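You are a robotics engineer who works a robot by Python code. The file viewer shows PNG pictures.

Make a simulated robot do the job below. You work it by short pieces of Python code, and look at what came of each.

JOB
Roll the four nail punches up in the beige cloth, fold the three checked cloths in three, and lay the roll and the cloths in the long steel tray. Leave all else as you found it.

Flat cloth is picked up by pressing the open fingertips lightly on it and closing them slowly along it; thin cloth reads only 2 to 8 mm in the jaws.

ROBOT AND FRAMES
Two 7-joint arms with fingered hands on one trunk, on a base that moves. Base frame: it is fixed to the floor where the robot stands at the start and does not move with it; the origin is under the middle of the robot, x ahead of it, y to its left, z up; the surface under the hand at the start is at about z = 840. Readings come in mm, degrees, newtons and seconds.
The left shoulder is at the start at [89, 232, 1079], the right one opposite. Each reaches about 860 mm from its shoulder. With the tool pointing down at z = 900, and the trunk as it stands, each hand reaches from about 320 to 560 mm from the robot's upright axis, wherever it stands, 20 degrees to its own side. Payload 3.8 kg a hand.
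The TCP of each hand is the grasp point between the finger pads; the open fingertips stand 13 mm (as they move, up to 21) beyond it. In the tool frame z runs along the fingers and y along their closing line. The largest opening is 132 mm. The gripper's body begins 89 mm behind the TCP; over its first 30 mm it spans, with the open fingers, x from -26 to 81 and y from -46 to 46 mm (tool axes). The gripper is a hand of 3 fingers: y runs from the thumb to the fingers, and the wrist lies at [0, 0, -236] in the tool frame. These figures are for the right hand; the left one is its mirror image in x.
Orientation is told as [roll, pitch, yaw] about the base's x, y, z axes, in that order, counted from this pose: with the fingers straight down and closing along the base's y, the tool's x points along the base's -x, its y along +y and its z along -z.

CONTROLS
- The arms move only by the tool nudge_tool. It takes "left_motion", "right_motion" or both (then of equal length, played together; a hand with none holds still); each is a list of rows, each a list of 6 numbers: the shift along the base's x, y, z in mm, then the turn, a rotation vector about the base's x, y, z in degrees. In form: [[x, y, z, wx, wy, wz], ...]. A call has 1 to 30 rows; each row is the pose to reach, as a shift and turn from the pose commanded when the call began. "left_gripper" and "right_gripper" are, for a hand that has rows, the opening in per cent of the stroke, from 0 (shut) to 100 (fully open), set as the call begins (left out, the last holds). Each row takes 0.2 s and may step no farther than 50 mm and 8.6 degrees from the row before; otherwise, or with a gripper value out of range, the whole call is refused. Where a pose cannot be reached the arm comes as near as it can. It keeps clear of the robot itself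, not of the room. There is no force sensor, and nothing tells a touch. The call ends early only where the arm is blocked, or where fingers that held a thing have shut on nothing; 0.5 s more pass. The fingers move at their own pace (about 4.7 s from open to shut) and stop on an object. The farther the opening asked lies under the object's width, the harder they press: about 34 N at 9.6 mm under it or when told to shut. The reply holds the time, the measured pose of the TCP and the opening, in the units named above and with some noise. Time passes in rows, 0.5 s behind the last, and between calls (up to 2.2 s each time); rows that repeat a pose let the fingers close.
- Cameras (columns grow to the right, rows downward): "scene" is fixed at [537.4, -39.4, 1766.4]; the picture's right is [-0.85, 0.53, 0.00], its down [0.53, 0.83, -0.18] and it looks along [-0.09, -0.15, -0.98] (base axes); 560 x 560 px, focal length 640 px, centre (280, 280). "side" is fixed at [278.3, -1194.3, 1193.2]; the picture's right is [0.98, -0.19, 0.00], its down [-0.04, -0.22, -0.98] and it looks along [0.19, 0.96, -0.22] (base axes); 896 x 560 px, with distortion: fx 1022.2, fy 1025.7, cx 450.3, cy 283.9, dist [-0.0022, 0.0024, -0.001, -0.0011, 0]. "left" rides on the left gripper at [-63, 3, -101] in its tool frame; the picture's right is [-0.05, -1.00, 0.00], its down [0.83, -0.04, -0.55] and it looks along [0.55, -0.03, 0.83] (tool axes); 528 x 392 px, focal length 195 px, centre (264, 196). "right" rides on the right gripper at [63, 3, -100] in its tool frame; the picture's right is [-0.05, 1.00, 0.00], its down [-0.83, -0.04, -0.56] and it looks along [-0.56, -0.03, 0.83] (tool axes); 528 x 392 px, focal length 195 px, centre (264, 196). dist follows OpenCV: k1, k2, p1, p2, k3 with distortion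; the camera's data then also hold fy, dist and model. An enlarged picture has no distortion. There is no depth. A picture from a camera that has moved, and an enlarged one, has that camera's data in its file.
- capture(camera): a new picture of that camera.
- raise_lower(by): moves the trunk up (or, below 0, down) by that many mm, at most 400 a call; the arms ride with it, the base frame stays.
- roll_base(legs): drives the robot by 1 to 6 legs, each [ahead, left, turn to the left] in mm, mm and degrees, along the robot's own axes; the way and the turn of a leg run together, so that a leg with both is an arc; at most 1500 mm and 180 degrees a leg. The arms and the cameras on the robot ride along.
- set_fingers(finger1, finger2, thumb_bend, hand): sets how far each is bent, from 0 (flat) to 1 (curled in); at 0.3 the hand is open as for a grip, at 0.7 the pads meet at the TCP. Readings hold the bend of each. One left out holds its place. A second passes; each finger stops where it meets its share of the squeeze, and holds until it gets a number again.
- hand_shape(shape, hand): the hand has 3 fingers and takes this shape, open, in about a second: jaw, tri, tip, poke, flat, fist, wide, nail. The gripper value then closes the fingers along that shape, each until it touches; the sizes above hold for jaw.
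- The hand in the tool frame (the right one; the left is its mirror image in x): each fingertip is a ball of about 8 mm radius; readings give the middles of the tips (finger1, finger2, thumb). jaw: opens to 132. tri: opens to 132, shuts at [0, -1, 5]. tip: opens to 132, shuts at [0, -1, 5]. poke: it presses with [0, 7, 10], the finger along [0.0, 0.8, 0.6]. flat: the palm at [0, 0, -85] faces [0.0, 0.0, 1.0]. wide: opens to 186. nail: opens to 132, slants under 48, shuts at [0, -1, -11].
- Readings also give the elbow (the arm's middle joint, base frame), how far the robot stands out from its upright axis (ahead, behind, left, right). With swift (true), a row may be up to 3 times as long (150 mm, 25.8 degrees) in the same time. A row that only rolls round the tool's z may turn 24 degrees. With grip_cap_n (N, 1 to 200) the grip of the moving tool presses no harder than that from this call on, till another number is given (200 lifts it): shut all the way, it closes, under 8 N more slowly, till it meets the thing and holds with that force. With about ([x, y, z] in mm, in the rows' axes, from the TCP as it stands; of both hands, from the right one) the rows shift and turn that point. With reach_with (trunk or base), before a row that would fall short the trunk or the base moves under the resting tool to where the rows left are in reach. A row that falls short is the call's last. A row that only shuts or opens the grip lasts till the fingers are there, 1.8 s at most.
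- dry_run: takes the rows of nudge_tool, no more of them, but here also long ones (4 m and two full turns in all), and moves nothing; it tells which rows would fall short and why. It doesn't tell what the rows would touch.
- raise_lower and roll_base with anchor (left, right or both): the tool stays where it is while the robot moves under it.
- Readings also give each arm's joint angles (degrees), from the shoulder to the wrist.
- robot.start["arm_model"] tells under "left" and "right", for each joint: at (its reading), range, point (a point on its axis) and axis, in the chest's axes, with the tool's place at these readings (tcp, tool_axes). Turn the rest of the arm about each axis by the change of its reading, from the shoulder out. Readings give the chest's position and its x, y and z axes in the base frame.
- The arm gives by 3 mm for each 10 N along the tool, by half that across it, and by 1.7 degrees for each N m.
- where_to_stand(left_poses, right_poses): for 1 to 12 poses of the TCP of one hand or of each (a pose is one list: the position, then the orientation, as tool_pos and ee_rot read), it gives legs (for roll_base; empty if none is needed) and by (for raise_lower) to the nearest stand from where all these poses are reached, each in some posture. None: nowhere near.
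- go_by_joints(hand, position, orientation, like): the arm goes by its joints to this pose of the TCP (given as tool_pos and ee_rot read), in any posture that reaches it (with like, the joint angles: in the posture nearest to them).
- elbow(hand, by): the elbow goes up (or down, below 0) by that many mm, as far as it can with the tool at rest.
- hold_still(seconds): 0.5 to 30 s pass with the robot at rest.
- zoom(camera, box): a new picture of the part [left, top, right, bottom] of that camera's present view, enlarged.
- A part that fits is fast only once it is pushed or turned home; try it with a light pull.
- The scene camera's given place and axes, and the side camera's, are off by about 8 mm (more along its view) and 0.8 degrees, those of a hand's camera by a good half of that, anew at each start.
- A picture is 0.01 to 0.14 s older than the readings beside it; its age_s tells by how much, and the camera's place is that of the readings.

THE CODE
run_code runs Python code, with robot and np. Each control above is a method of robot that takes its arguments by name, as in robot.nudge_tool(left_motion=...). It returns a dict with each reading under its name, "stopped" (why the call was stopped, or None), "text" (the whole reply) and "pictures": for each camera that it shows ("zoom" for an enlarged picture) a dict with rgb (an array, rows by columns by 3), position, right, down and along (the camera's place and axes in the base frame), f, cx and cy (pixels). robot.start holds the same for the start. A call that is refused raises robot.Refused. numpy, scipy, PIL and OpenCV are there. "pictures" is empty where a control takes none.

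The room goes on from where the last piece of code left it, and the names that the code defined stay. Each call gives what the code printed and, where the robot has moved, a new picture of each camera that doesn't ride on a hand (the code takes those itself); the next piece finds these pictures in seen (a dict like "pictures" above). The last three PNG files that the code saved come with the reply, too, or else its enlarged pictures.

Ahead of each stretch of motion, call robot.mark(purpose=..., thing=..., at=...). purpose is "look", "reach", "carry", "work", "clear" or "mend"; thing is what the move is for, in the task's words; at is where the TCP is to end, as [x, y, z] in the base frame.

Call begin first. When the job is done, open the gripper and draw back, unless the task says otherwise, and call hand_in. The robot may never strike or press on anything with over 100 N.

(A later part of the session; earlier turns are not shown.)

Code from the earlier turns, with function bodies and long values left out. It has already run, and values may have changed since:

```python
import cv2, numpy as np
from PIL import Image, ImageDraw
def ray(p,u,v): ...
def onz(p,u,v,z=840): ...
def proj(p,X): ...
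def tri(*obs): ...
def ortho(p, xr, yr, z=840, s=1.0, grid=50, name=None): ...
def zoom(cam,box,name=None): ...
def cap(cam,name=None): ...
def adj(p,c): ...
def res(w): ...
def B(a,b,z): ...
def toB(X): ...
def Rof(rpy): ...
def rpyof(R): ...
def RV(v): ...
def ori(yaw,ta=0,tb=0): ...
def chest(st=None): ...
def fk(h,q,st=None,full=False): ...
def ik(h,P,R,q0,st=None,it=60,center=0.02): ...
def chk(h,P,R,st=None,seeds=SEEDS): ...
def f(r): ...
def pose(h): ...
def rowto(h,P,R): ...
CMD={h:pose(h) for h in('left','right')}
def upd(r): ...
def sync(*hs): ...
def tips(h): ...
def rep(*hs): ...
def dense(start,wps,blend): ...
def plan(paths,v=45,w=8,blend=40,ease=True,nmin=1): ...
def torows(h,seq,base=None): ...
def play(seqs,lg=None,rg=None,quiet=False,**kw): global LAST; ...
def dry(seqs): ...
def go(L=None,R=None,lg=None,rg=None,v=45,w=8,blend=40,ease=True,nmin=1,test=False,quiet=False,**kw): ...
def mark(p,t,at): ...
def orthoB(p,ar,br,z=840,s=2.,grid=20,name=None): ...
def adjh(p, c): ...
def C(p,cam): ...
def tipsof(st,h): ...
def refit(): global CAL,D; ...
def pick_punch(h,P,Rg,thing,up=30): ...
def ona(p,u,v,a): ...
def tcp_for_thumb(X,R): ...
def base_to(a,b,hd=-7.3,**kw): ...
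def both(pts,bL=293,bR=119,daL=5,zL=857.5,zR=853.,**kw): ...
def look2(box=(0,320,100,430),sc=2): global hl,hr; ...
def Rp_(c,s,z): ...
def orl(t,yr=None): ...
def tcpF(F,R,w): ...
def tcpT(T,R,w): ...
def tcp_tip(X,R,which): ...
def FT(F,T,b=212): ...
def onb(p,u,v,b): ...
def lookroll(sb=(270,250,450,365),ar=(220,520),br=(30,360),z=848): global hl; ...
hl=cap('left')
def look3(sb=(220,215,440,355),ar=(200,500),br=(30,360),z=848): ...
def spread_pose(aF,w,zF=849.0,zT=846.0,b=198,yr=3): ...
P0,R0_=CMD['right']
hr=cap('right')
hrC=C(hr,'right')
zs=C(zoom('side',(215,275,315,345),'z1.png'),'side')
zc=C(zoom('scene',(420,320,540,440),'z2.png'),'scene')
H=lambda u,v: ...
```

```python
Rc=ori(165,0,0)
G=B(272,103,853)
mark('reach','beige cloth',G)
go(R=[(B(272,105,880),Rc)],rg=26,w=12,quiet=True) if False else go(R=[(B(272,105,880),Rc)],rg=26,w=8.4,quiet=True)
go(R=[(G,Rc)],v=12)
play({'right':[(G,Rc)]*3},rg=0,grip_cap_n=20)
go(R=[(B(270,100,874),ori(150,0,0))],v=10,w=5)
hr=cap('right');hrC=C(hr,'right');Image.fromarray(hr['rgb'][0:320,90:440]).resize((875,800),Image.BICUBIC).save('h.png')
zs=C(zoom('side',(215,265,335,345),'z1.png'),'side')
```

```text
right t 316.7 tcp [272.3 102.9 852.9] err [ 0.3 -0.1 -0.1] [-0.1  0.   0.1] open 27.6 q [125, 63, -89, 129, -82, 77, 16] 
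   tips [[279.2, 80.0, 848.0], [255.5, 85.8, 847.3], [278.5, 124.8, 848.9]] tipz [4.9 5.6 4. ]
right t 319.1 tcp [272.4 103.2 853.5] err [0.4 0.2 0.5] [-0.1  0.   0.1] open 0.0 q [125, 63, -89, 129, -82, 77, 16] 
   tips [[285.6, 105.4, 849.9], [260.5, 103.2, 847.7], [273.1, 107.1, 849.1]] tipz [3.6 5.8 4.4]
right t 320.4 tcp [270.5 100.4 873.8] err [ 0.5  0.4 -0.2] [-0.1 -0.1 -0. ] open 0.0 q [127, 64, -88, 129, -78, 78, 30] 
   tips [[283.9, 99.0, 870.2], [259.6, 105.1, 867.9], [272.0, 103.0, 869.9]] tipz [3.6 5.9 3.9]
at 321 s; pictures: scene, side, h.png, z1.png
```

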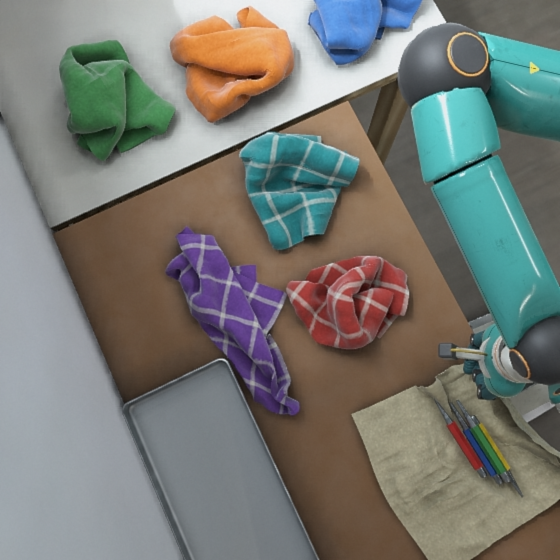

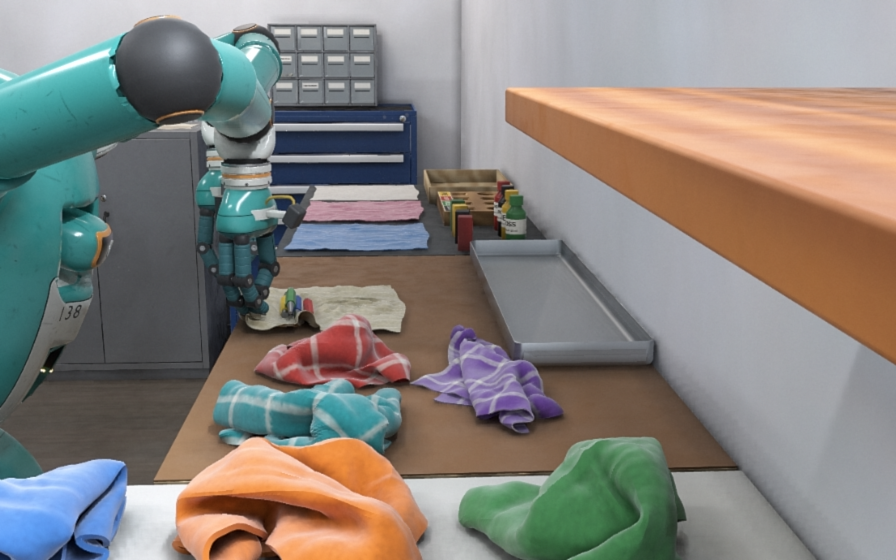

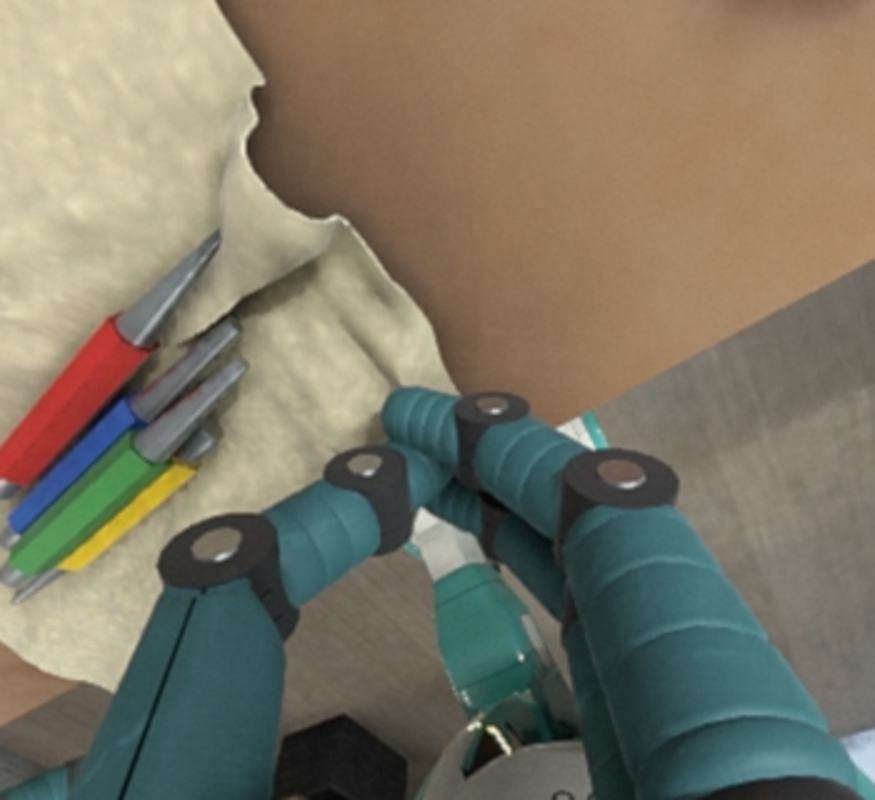

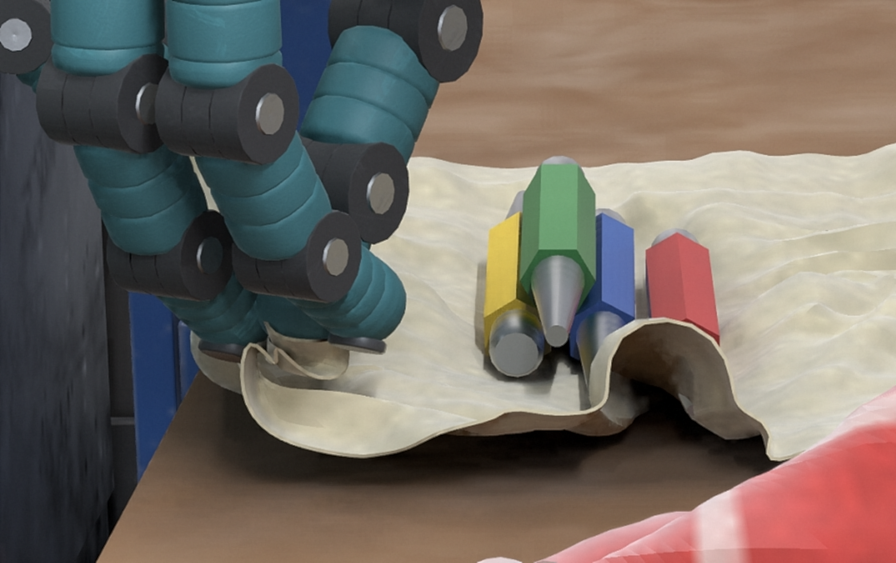

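```python
rep()
look2((0,330,60,470),2)
zs=C(zoom('side',(215,265,335,345),'z1.png'),'side')
orthoB(C(zoom('scene',[300,300,560,560]),'scene'),(200,500),(30,360),z=848,s=3,name='o1.png');
```

```text
left t 320.4 tcp [218.7 297.2 873.9] err [ 0.7  0.2 -0.1] [-0.2 -0.  -0.2] open 0.0 q [130, 70, -91, 141, -80, 66, 100] 
   tips [[214.3, 307.8, 866.9], [216.6, 285.1, 870.1], [221.6, 296.1, 870.3]] tipz [5.2 5.7 3.7]
right t 320.4 tcp [270.5 100.4 873.8] err [ 0.5  0.4 -0.2] [-0.1 -0.1 -0. ] open 0.0 q [127, 64, -88, 129, -78, 78, 30] 
   tips [[283.9, 99.0, 870.2], [259.6, 105.1, 867.9], [272.0, 103.0, 869.9]] tipz [3.6 5.9 3.9]
at 321 s; pictures: h.png, z1.png, o1.png
```

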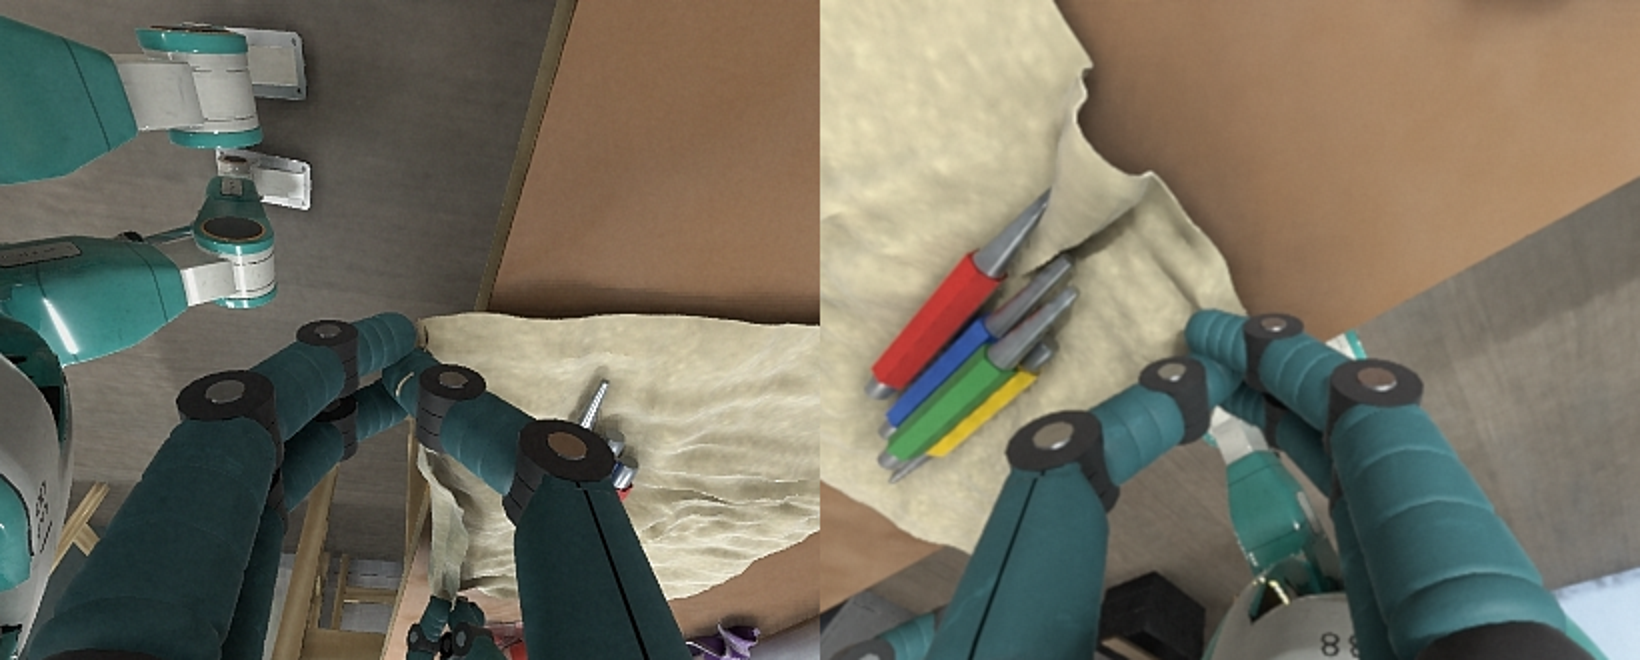

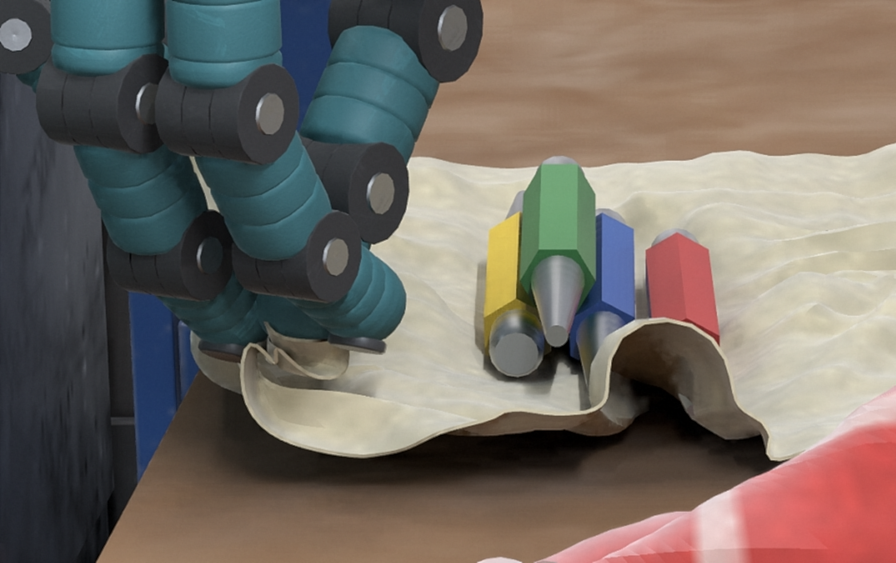

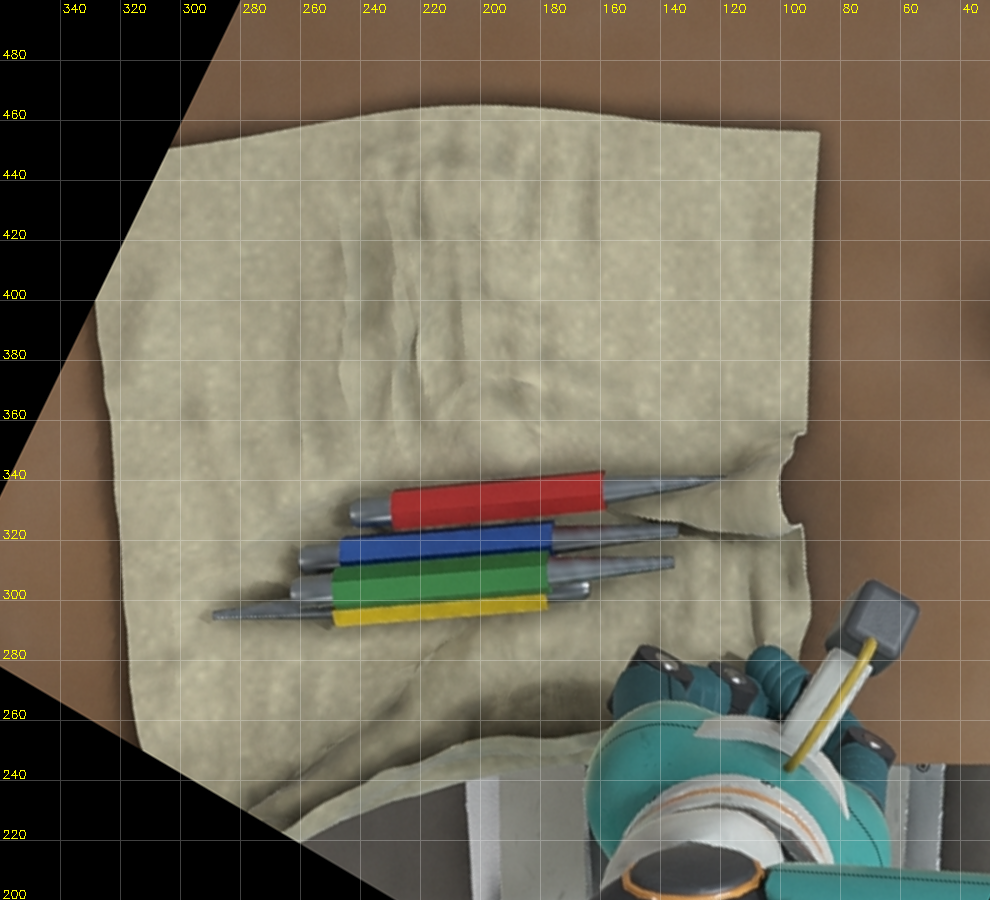

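```python
mark('work','beige cloth',B(325,305,918))
pL=[(B(248,301,912),ori(94,0,4)),(B(290,304,934),ori(94,10,2)),(B(326,306,920),ori(94,22,0))]
pR=[(B(272,100,892),ori(135,0,0)),(B(298,101,910),ori(120,6,0)),(B(322,102,902),ori(110,12,0))]
go(L=pL,R=pR,v=16,w=6,blend=25)
look2((0,330,60,470),2)
zs=C(zoom('side',(235,235,385,345),'z1.png'),'side')
orthoB(C(zoom('scene',[300,300,560,560]),'scene'),(220,500),(30,360),z=848,s=3,name='o1.png');
```

```text
left t 323.1 tcp [326.9 306.7 919.7] err [ 0.9  0.7 -0.3] [ 0.1 -0.  -0. ] open 0.0 q [129, 57, -91, 96, -53, 92, 68] 
   tips [[320.8, 318.2, 916.5], [322.9, 295.4, 915.1], [328.2, 306.2, 915.2]] tipz [5.2 5.7 3.7]
right t 323.1 tcp [322.  102.6 902.2] err [-0.   0.6  0.2] [-0.   0.2 -0.2] open 0.0 q [128, 60, -89, 106, -63, 85, 51] 
   tips [[329.5, 93.1, 897.9], [315.5, 113.3, 897.6], [323.9, 103.8, 897.8]] tipz [2.6 5.9 3.9]
at 324 s; pictures: scene, side, h.png, z1.png, o1.png
```

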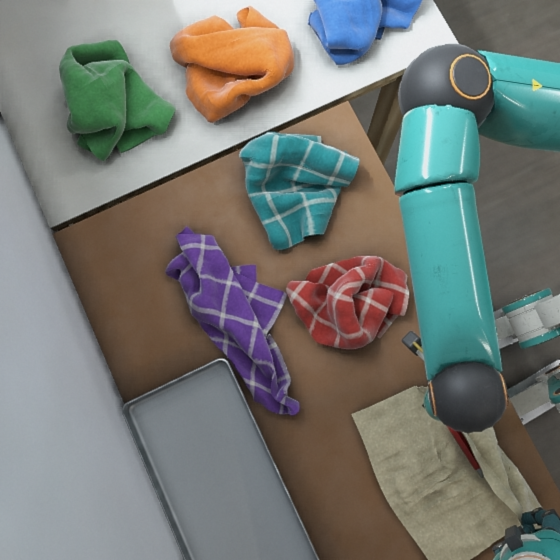

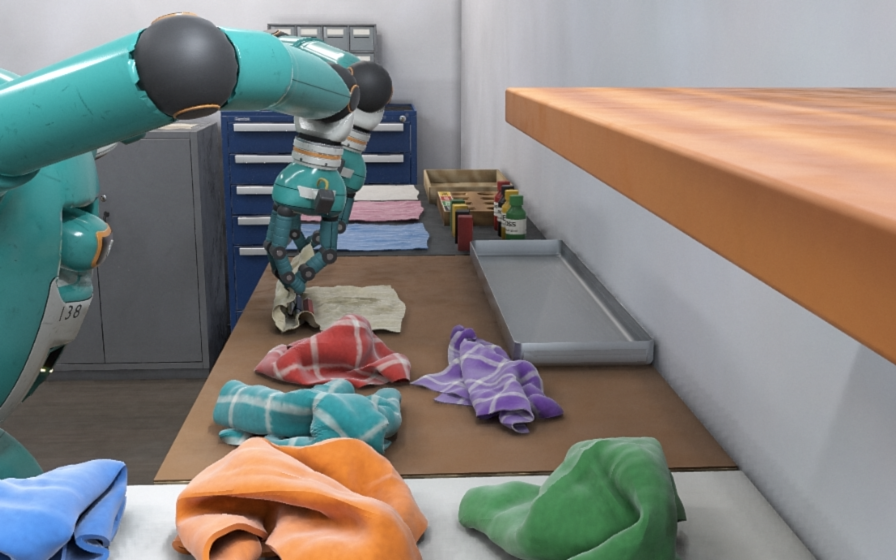

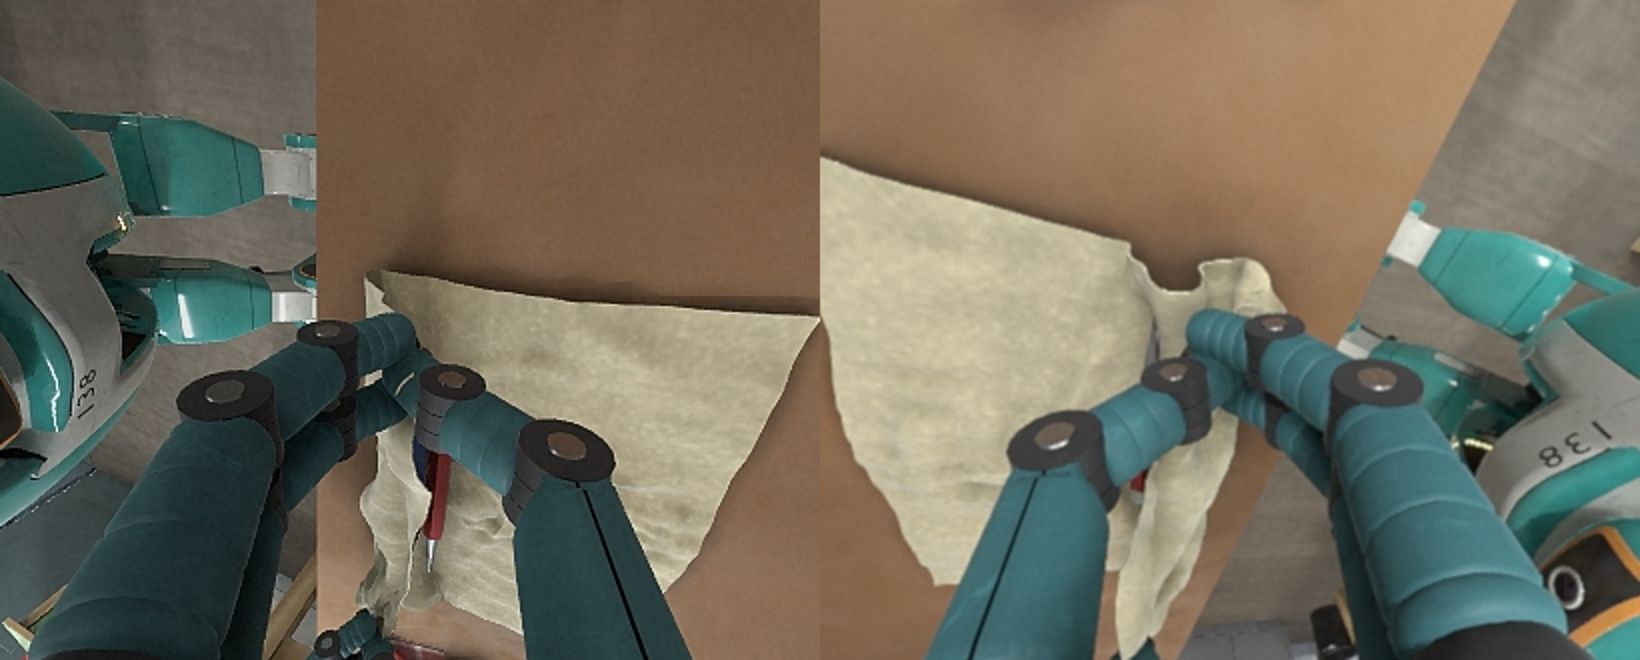

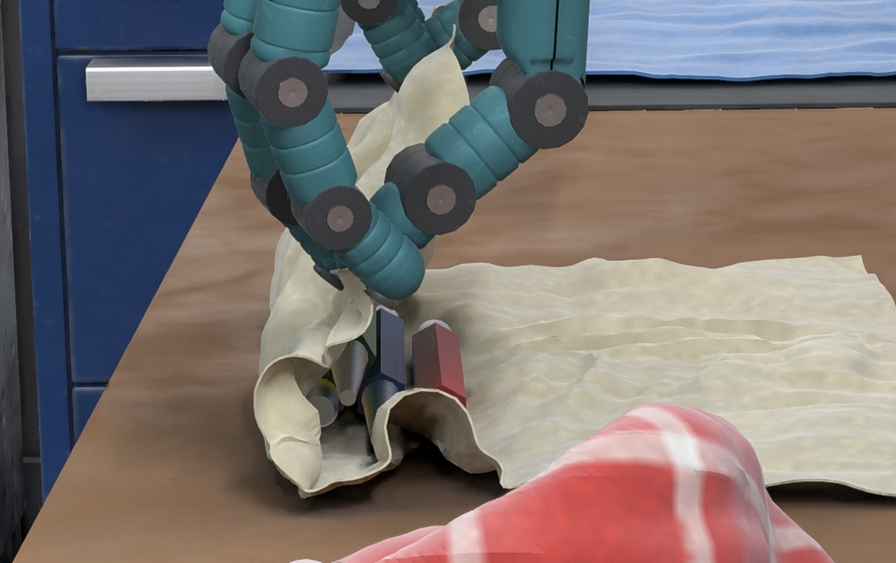

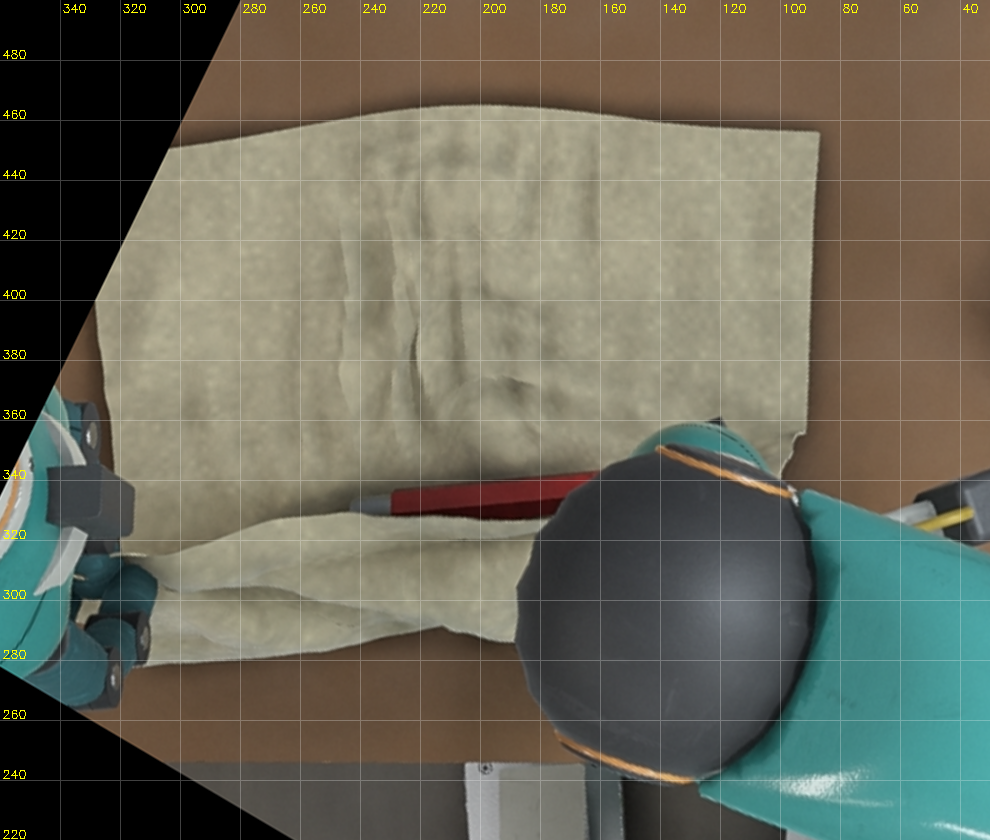

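```python
mark('work','beige cloth',B(358,308,864))
pL=[(B(349,307,895),ori(94,28,0)),(B(359,308,864),ori(94,30,0))]
pR=[(B(340,102,889),ori(108,17,0)),(B(350,102,868),ori(106,20,0))]
go(L=pL,R=pR,v=12,w=6,blend=25)
look2((0,330,60,470),2)
zs=C(zoom('side',(245,255,385,345),'z1.png'),'side')
orthoB(C(zoom('scene',[300,300,560,560]),'scene'),(220,500),(30,360),z=855,s=3,name='o1.png');
```

```text
left t 325.6 tcp [359.7 308.6 863.2] err [ 0.7  0.6 -0.8] [ 0.2 -0.2 -0.1] open 0.0 q [122, 49, -92, 80, -53, 96, 58] 
   tips [[353.3, 320.1, 860.9], [355.1, 297.3, 859.2], [360.4, 308.6, 857.4]] tipz [5.2 5.7 4.7]
right t 325.6 tcp [349.9 101.9 867.6] err [-0.1 -0.1 -0.4] [ 0.1 -0.1 -0.1] open 0.0 q [124, 54, -92, 93, -59, 88, 45] 
   tips [[356.1, 91.8, 862.6], [344.2, 113.5, 863.3], [350.3, 102.3, 863.8]] tipz [2.6 6.  3.4]
at 326 s; pictures: scene, side, h.png, z1.png, o1.png
```

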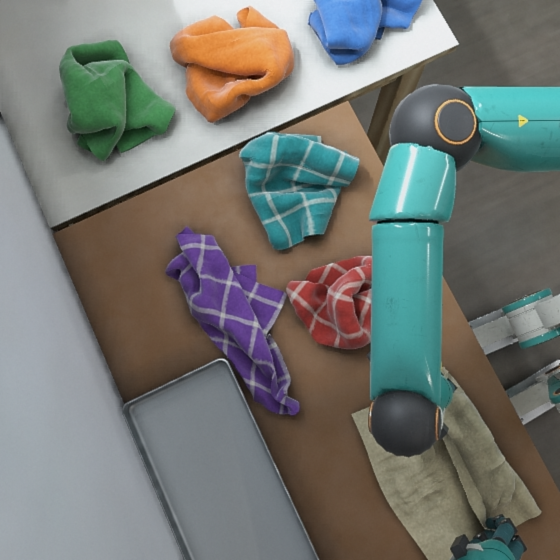

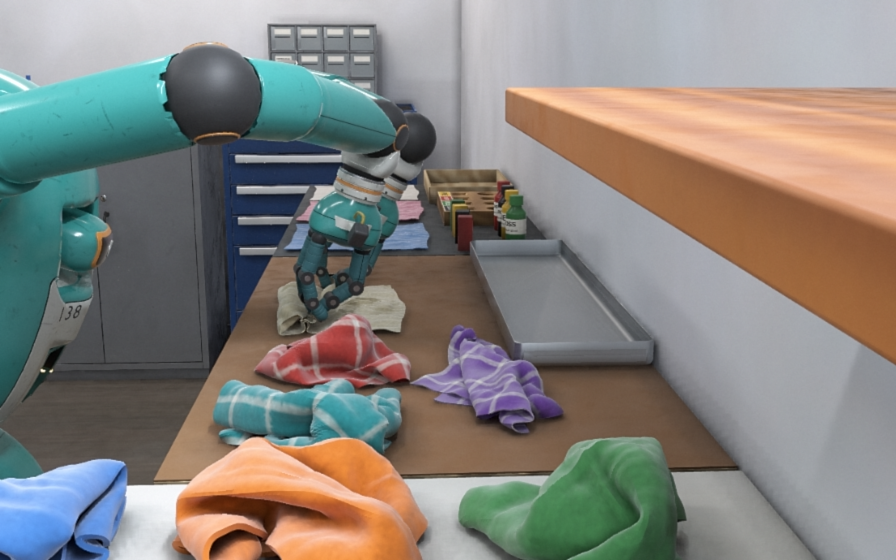

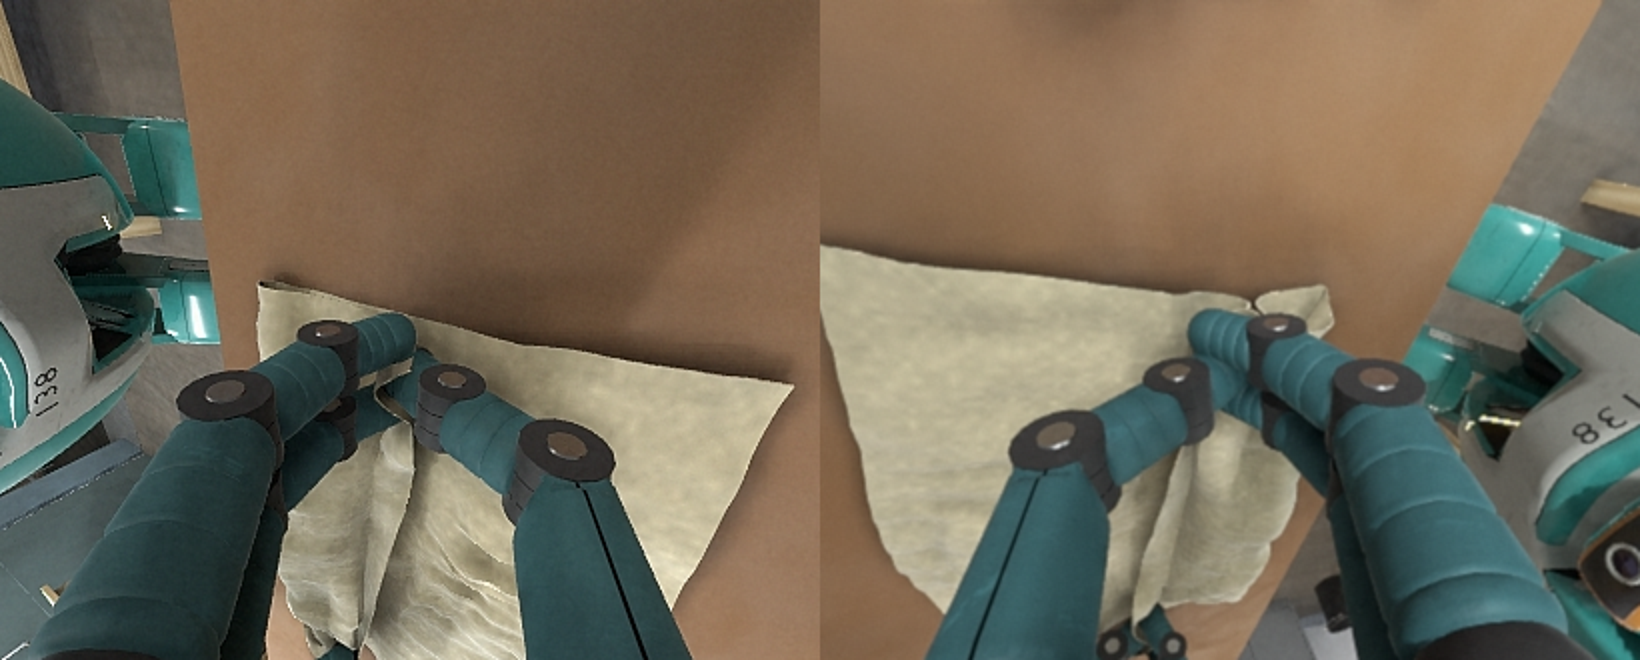

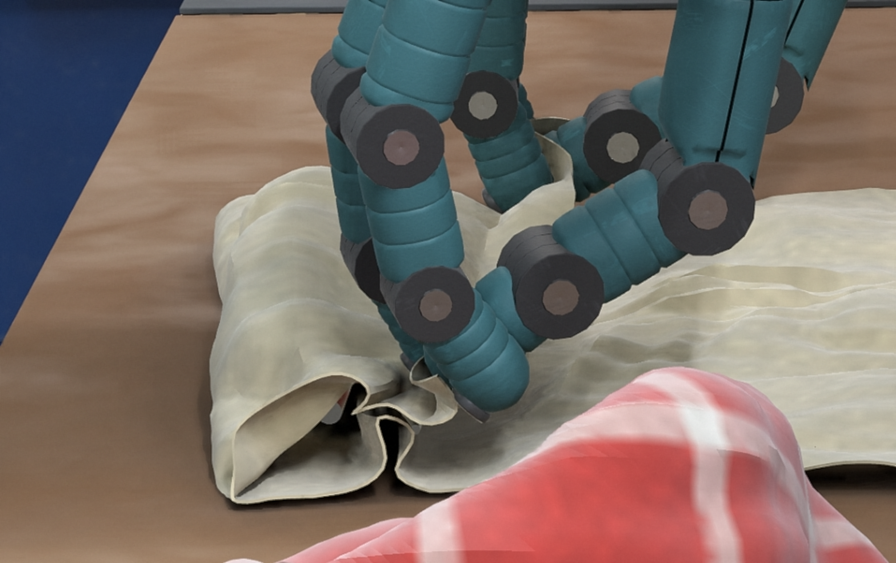

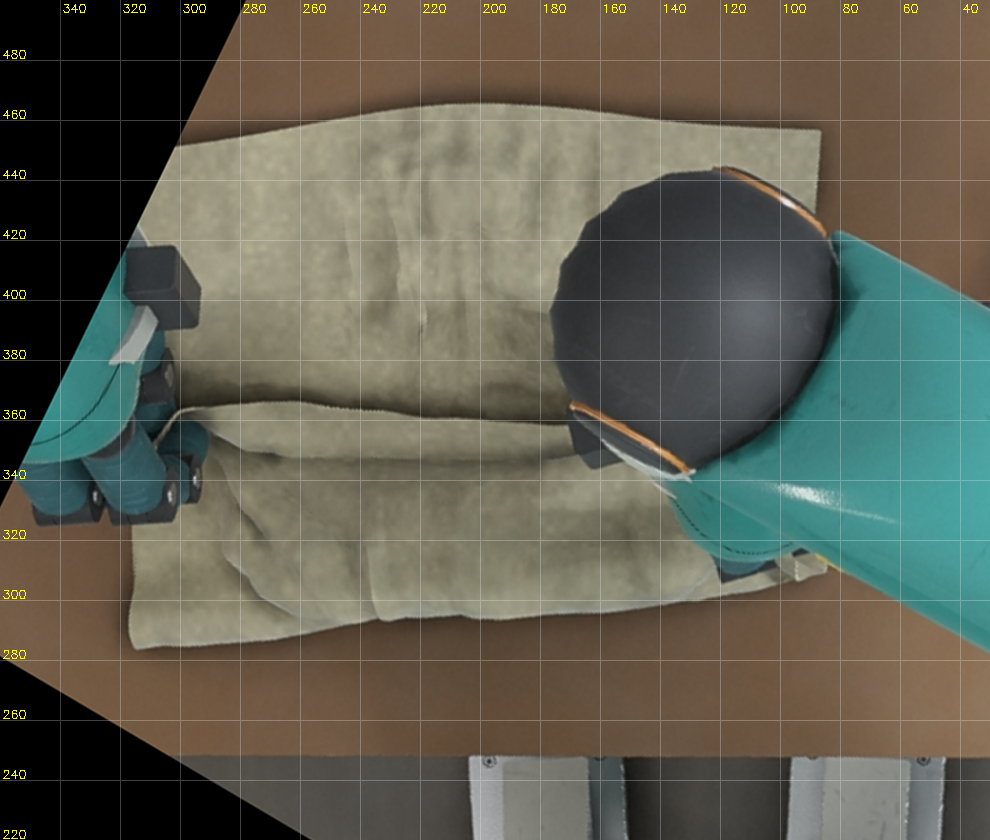

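```python
mark('clear','beige cloth',B(380,305,905))
PL,RL=CMD['left'];PR,RR=CMD['right']
play({'left':[(PL+B(0,0,d),RL) for d in(0,1.5,3,5)],'right':[(PR+B(0,0,d),RR) for d in(-1,-1,0,1)]},lg=21,rg=21,quiet=True)
go(L=[(B(374,308,895),ori(94,26,0)),(B(420,305,905),ori(50,8,0))],R=[(B(360,102,895),ori(106,18,0)),(B(420,110,905),ori(145,6,0))],blend=20,w=8.4,quiet=True)
mark('reach','beige cloth',B(440,308,880))
base_to(-222,207,hd=-7.2,anchor='both')
go(L=[(B(438,308,882),ori(4,0,0))],R=[(B(442,112,878),ori(180,0,0))],w=8.4)
look2((0,330,60,470),2)
zs=C(zoom('side',(255,255,435,355),'z1.png'),'side')
o1=orthoB(C(hl,'left'),(380,490),(250,370),z=844,s=5,grid=10,name='a.png');o2=orthoB(C(hr,'right'),(380,490),(50,170),z=839,s=5,grid=10,name='b.png')
Image.fromarray(np.hstack([np.array(Image.open('a.png')),np.array(Image.open('b.png'))])).save('o1.png')
import os;os.remove('a.png');os.remove('b.png')
```

```text
[-109.22831988490829, 3.058914509913996, -0.10000000000000053] None [-219.2  205.3    0. ] [-191.3, 231.5, -7.3]
left t 332.6 tcp [421.2 304.9 904.3] err [0. 0. 0.] [0. 0. 0.] open 22.4 q [125, 33, -87, 40, -72, 98, -6] 
   tips [[414.3, 325.6, 900.7], [398.6, 307.8, 901.8], [436.1, 292.5, 898.7]] tipz [4.6 5.7 3.4]
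right t 332.6 tcp [420.7 110.  904.9] err [0. 0. 0.] [0. 0. 0.] open 21.6 q [125, 35, -86, 45, -73, 96, -18] 
   tips [[419.0, 87.9, 899.4], [399.3, 101.3, 901.6], [431.8, 126.6, 899.5]] tipz [5.6 5.6 4.2]
left t 334.7 tcp [438.2 307.5 882.1] err [ 0.2 -0.5  0.1] [0.1 0.3 0.1] open 22.4 q [122, 38, -85, 51, -78, 90, -47] 
   tips [[448.6, 326.4, 877.5], [424.9, 325.3, 876.5], [440.1, 287.7, 878.7]] tipz [4.6 5.7 3.4]
right t 334.7 tcp [442.1 112.2 877.9] err [ 0.1  0.2 -0.1] [-0.3  0.  -0. ] open 21.6 q [122, 36, -85, 48, -79, 89, -52] 
   tips [[453.9, 93.5, 872.4], [430.0, 93.0, 872.4], [441.9, 132.5, 873.6]] tipz [5.6 5.6 4.2]
at 335 s; pictures: scene, side, h.png, z1.png, o1.png
```

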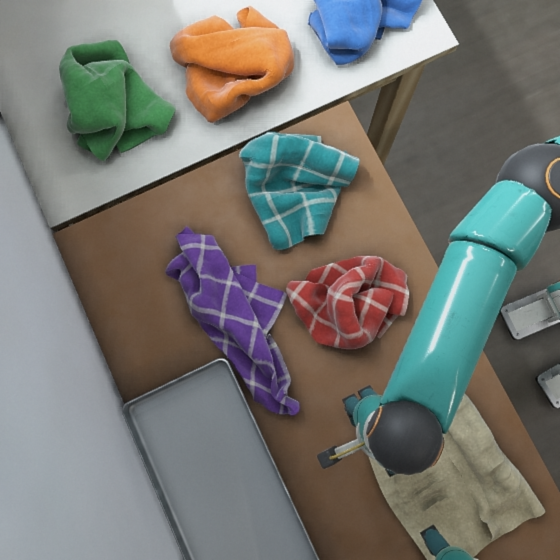

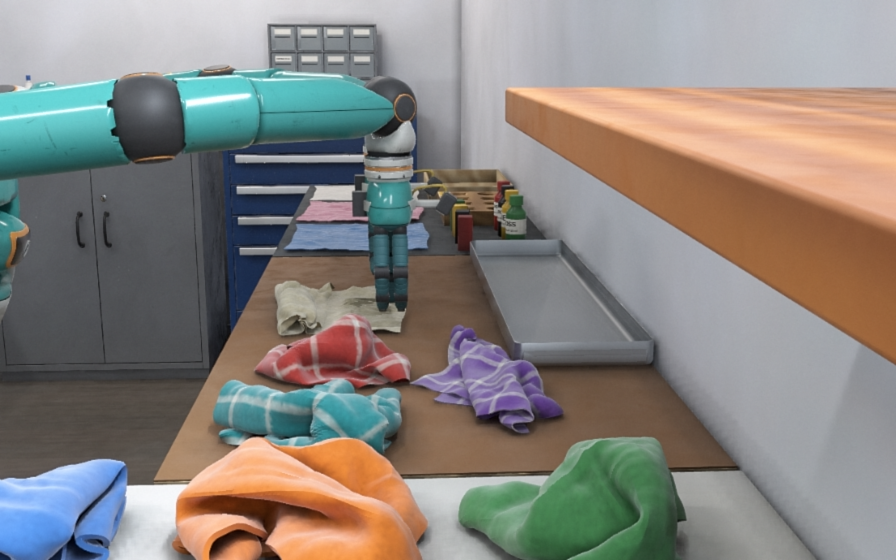

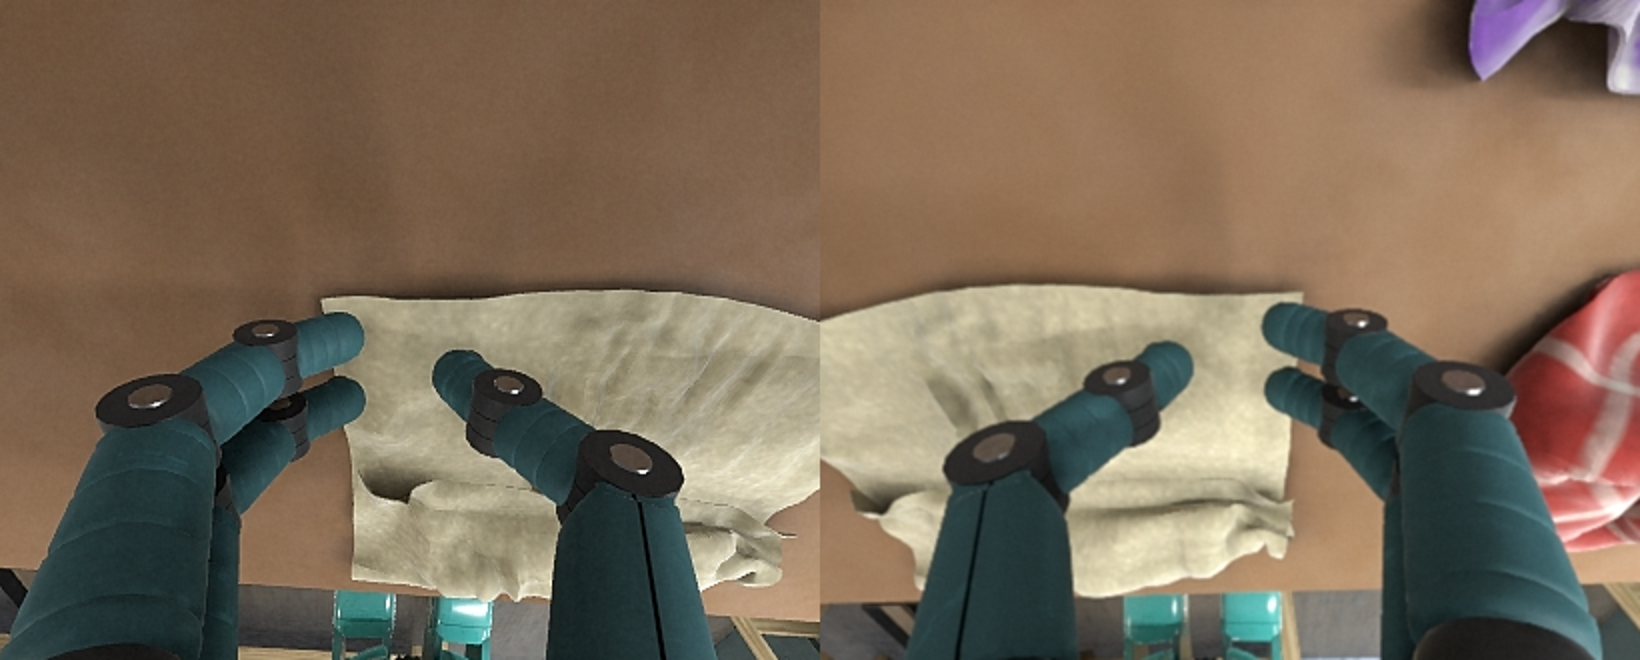

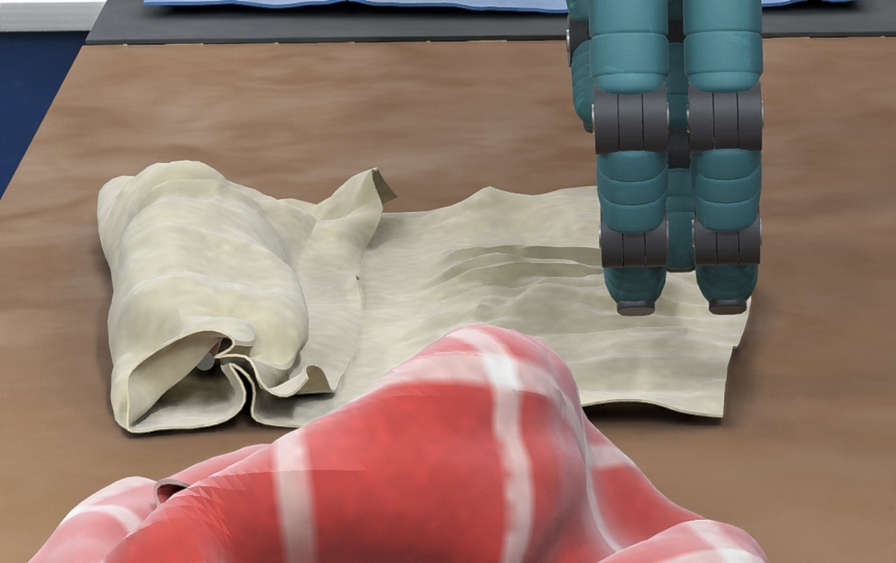

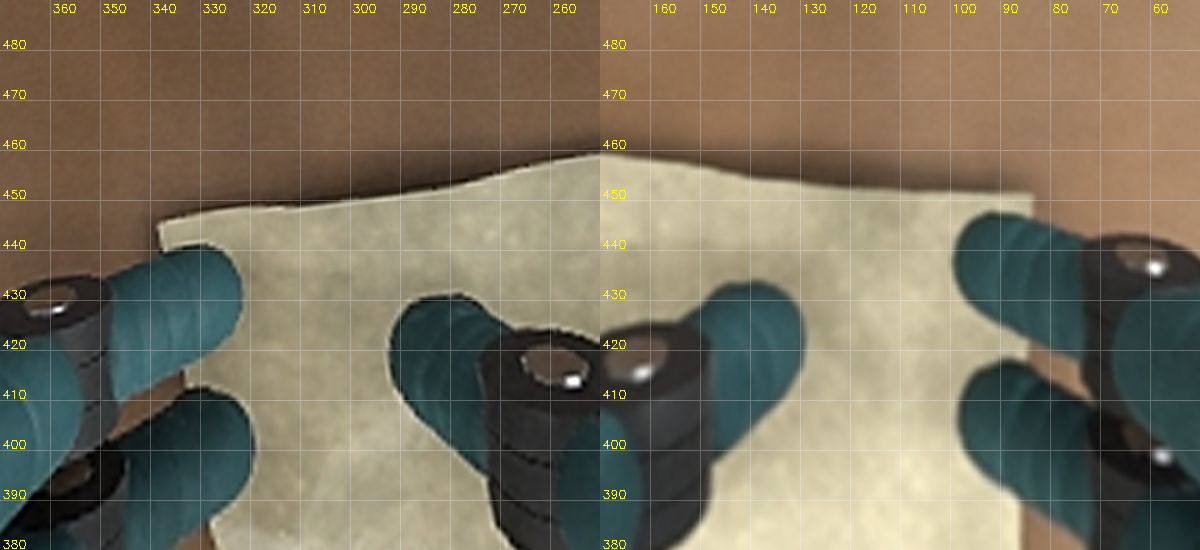

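```python
RL=ori(5,0,0);RR=ori(180,0,0)
GL=B(436.5,310,856);GR=B(439,111,851.5)
mark('reach','beige cloth',GL)
go(L=[(GL,RL)],R=[(GR,RR)],v=10)
```

```text
left t 335.9 tcp [437.  309.5 858.7] err [ 0.5 -0.5  2.7] [ 0.  -0.2  0. ] open 22.4 q [120, 38, -85, 53, -80, 87, -45] 
   tips [[447.2, 328.6, 854.1], [424.0, 326.4, 853.7], [438.8, 290.8, 854.8]] tipz [4.6 5.  3.9]
right t 335.9 tcp [438.8 110.9 851.4] err [-0.2 -0.1 -0.1] [-0.3 -0.1 -0.1] open 21.6 q [120, 36, -86, 51, -80, 86, -50] 
   tips [[450.5, 92.2, 845.9], [426.6, 91.7, 845.9], [438.6, 131.2, 847.1]] tipz [5.6 5.6 4.2]
at 336 s; pictures: scene, side
```

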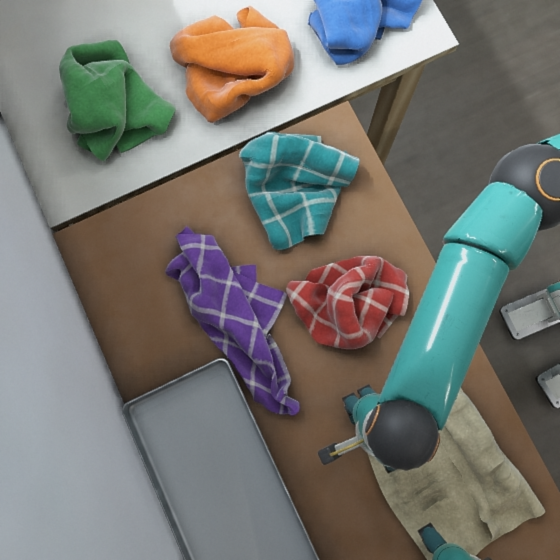

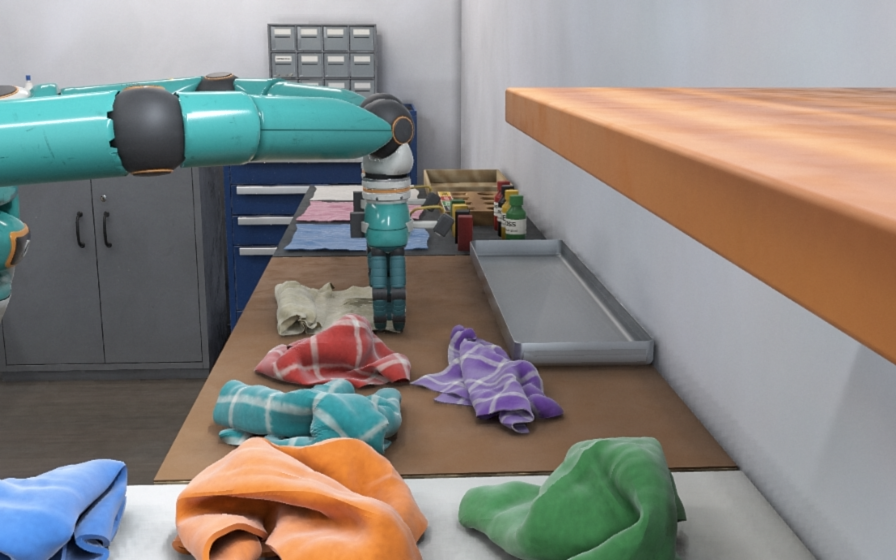

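```python
RL=ori(5,0,-1.2);RR=ori(180,0,1.8)
GL=B(436.5,310,856.6);GR=B(439,111,848.3)
play({'left':[(GL,RL)]*2,'right':[(GR+[0,0,1.5],RR),(GR,RR)]})
```

```text
left t 336.8 tcp [437.1 309.5 859.4] err [ 0.6 -0.5  2.8] [-0.4 -0.2 -0. ] open 20.5 q [120, 38, -85, 53, -80, 87, -45] 
   tips [[446.8, 330.2, 853.8], [424.1, 326.4, 854.6], [438.9, 290.8, 855.2]] tipz [5.9 5.  3.9]
right t 336.8 tcp [438.4 111.9 850.8] err [-0.6  0.9  2.5] [ 0.3  0.  -0. ] open 20.9 q [120, 35, -86, 50, -80, 87, -50] 
   tips [[450.2, 93.1, 845.7], [426.3, 92.6, 845.7], [438.1, 130.5, 846.4]] tipz [5.6 5.6 3.9]
at 337 s; pictures: scene, side
```

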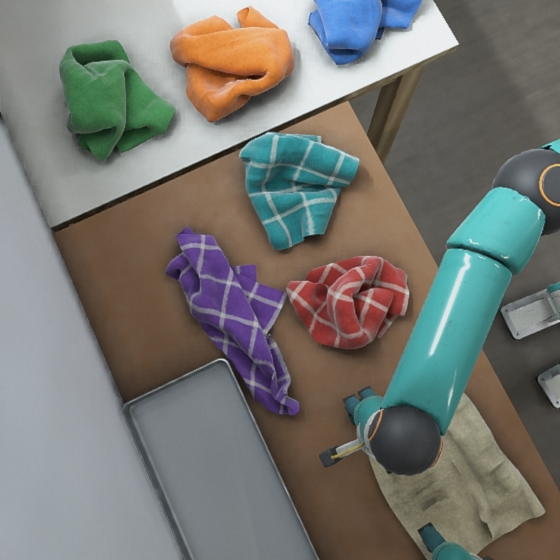

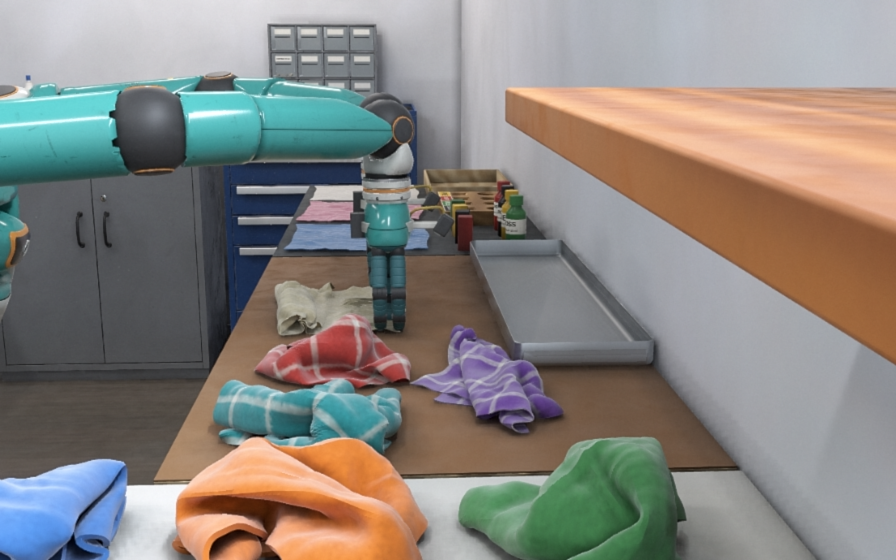

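```python
GL=GL+[0,0,.8];GR=GR+[0,0,.6]
sh=[1.5,4.5,7.5,10.5,13,15,15]
play({'left':[(GL+B(0.087*s,-s,0),RL) for s in sh],'right':[(GR+B(0,s,0),RR) for s in sh]},lg=0,rg=0,grip_cap_n=22)
mark('work','beige cloth',B(430,296,885))
go(L=[(B(432,296,884),ori(5,0,0))],R=[(B(438,124,876),ori(180,0,0))],v=10)
look2((0,330,60,470),2)
zs=C(zoom('side',(255,245,435,355),'z1.png'),'side')
```

```text
left t 339.2 tcp [437.9 294.8 859.5] err [ 0.1 -0.2  2.1] [-0.1 -0.2  0. ] open 0.0 q [121, 35, -85, 50, -80, 88, -44] 
   tips [[449.1, 299.2, 853.6], [426.5, 293.8, 856.4], [438.4, 292.3, 854.3]] tipz [6.  3.  5.2]
right t 339.2 tcp [439.  125.6 849.3] err [-0.  -0.4  0.4] [ 0.1 -0.  -0.1] open 0.0 q [120, 33, -86, 47, -80, 87, -50] 
   tips [[450.4, 129.8, 846.4], [426.9, 126.4, 845.7], [438.6, 123.8, 849.2]] tipz [2.8 3.6 0.2]
left t 340.6 tcp [431.8 295.7 884.4] err [-0.2 -0.3  0.4] [ 0.2  0.2 -0.1] open 0.0 q [122, 38, -84, 52, -79, 90, -44] 
   tips [[443.0, 300.0, 878.4], [419.8, 293.4, 881.3], [431.1, 293.9, 880.2]] tipz [6.  3.1 4.2]
right t 340.6 tcp [438.9 123.1 875.4] err [ 0.9 -0.9 -0.6] [-0.2 -0.2 -0.1] open 0.0 q [122, 35, -85, 49, -79, 89, -50] 
   tips [[450.0, 124.4, 872.3], [426.2, 122.1, 871.2], [438.9, 122.1, 874.6]] tipz [3.1 4.2 0.8]
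at 341 s; pictures: scene, side, h.png, z1.png
```

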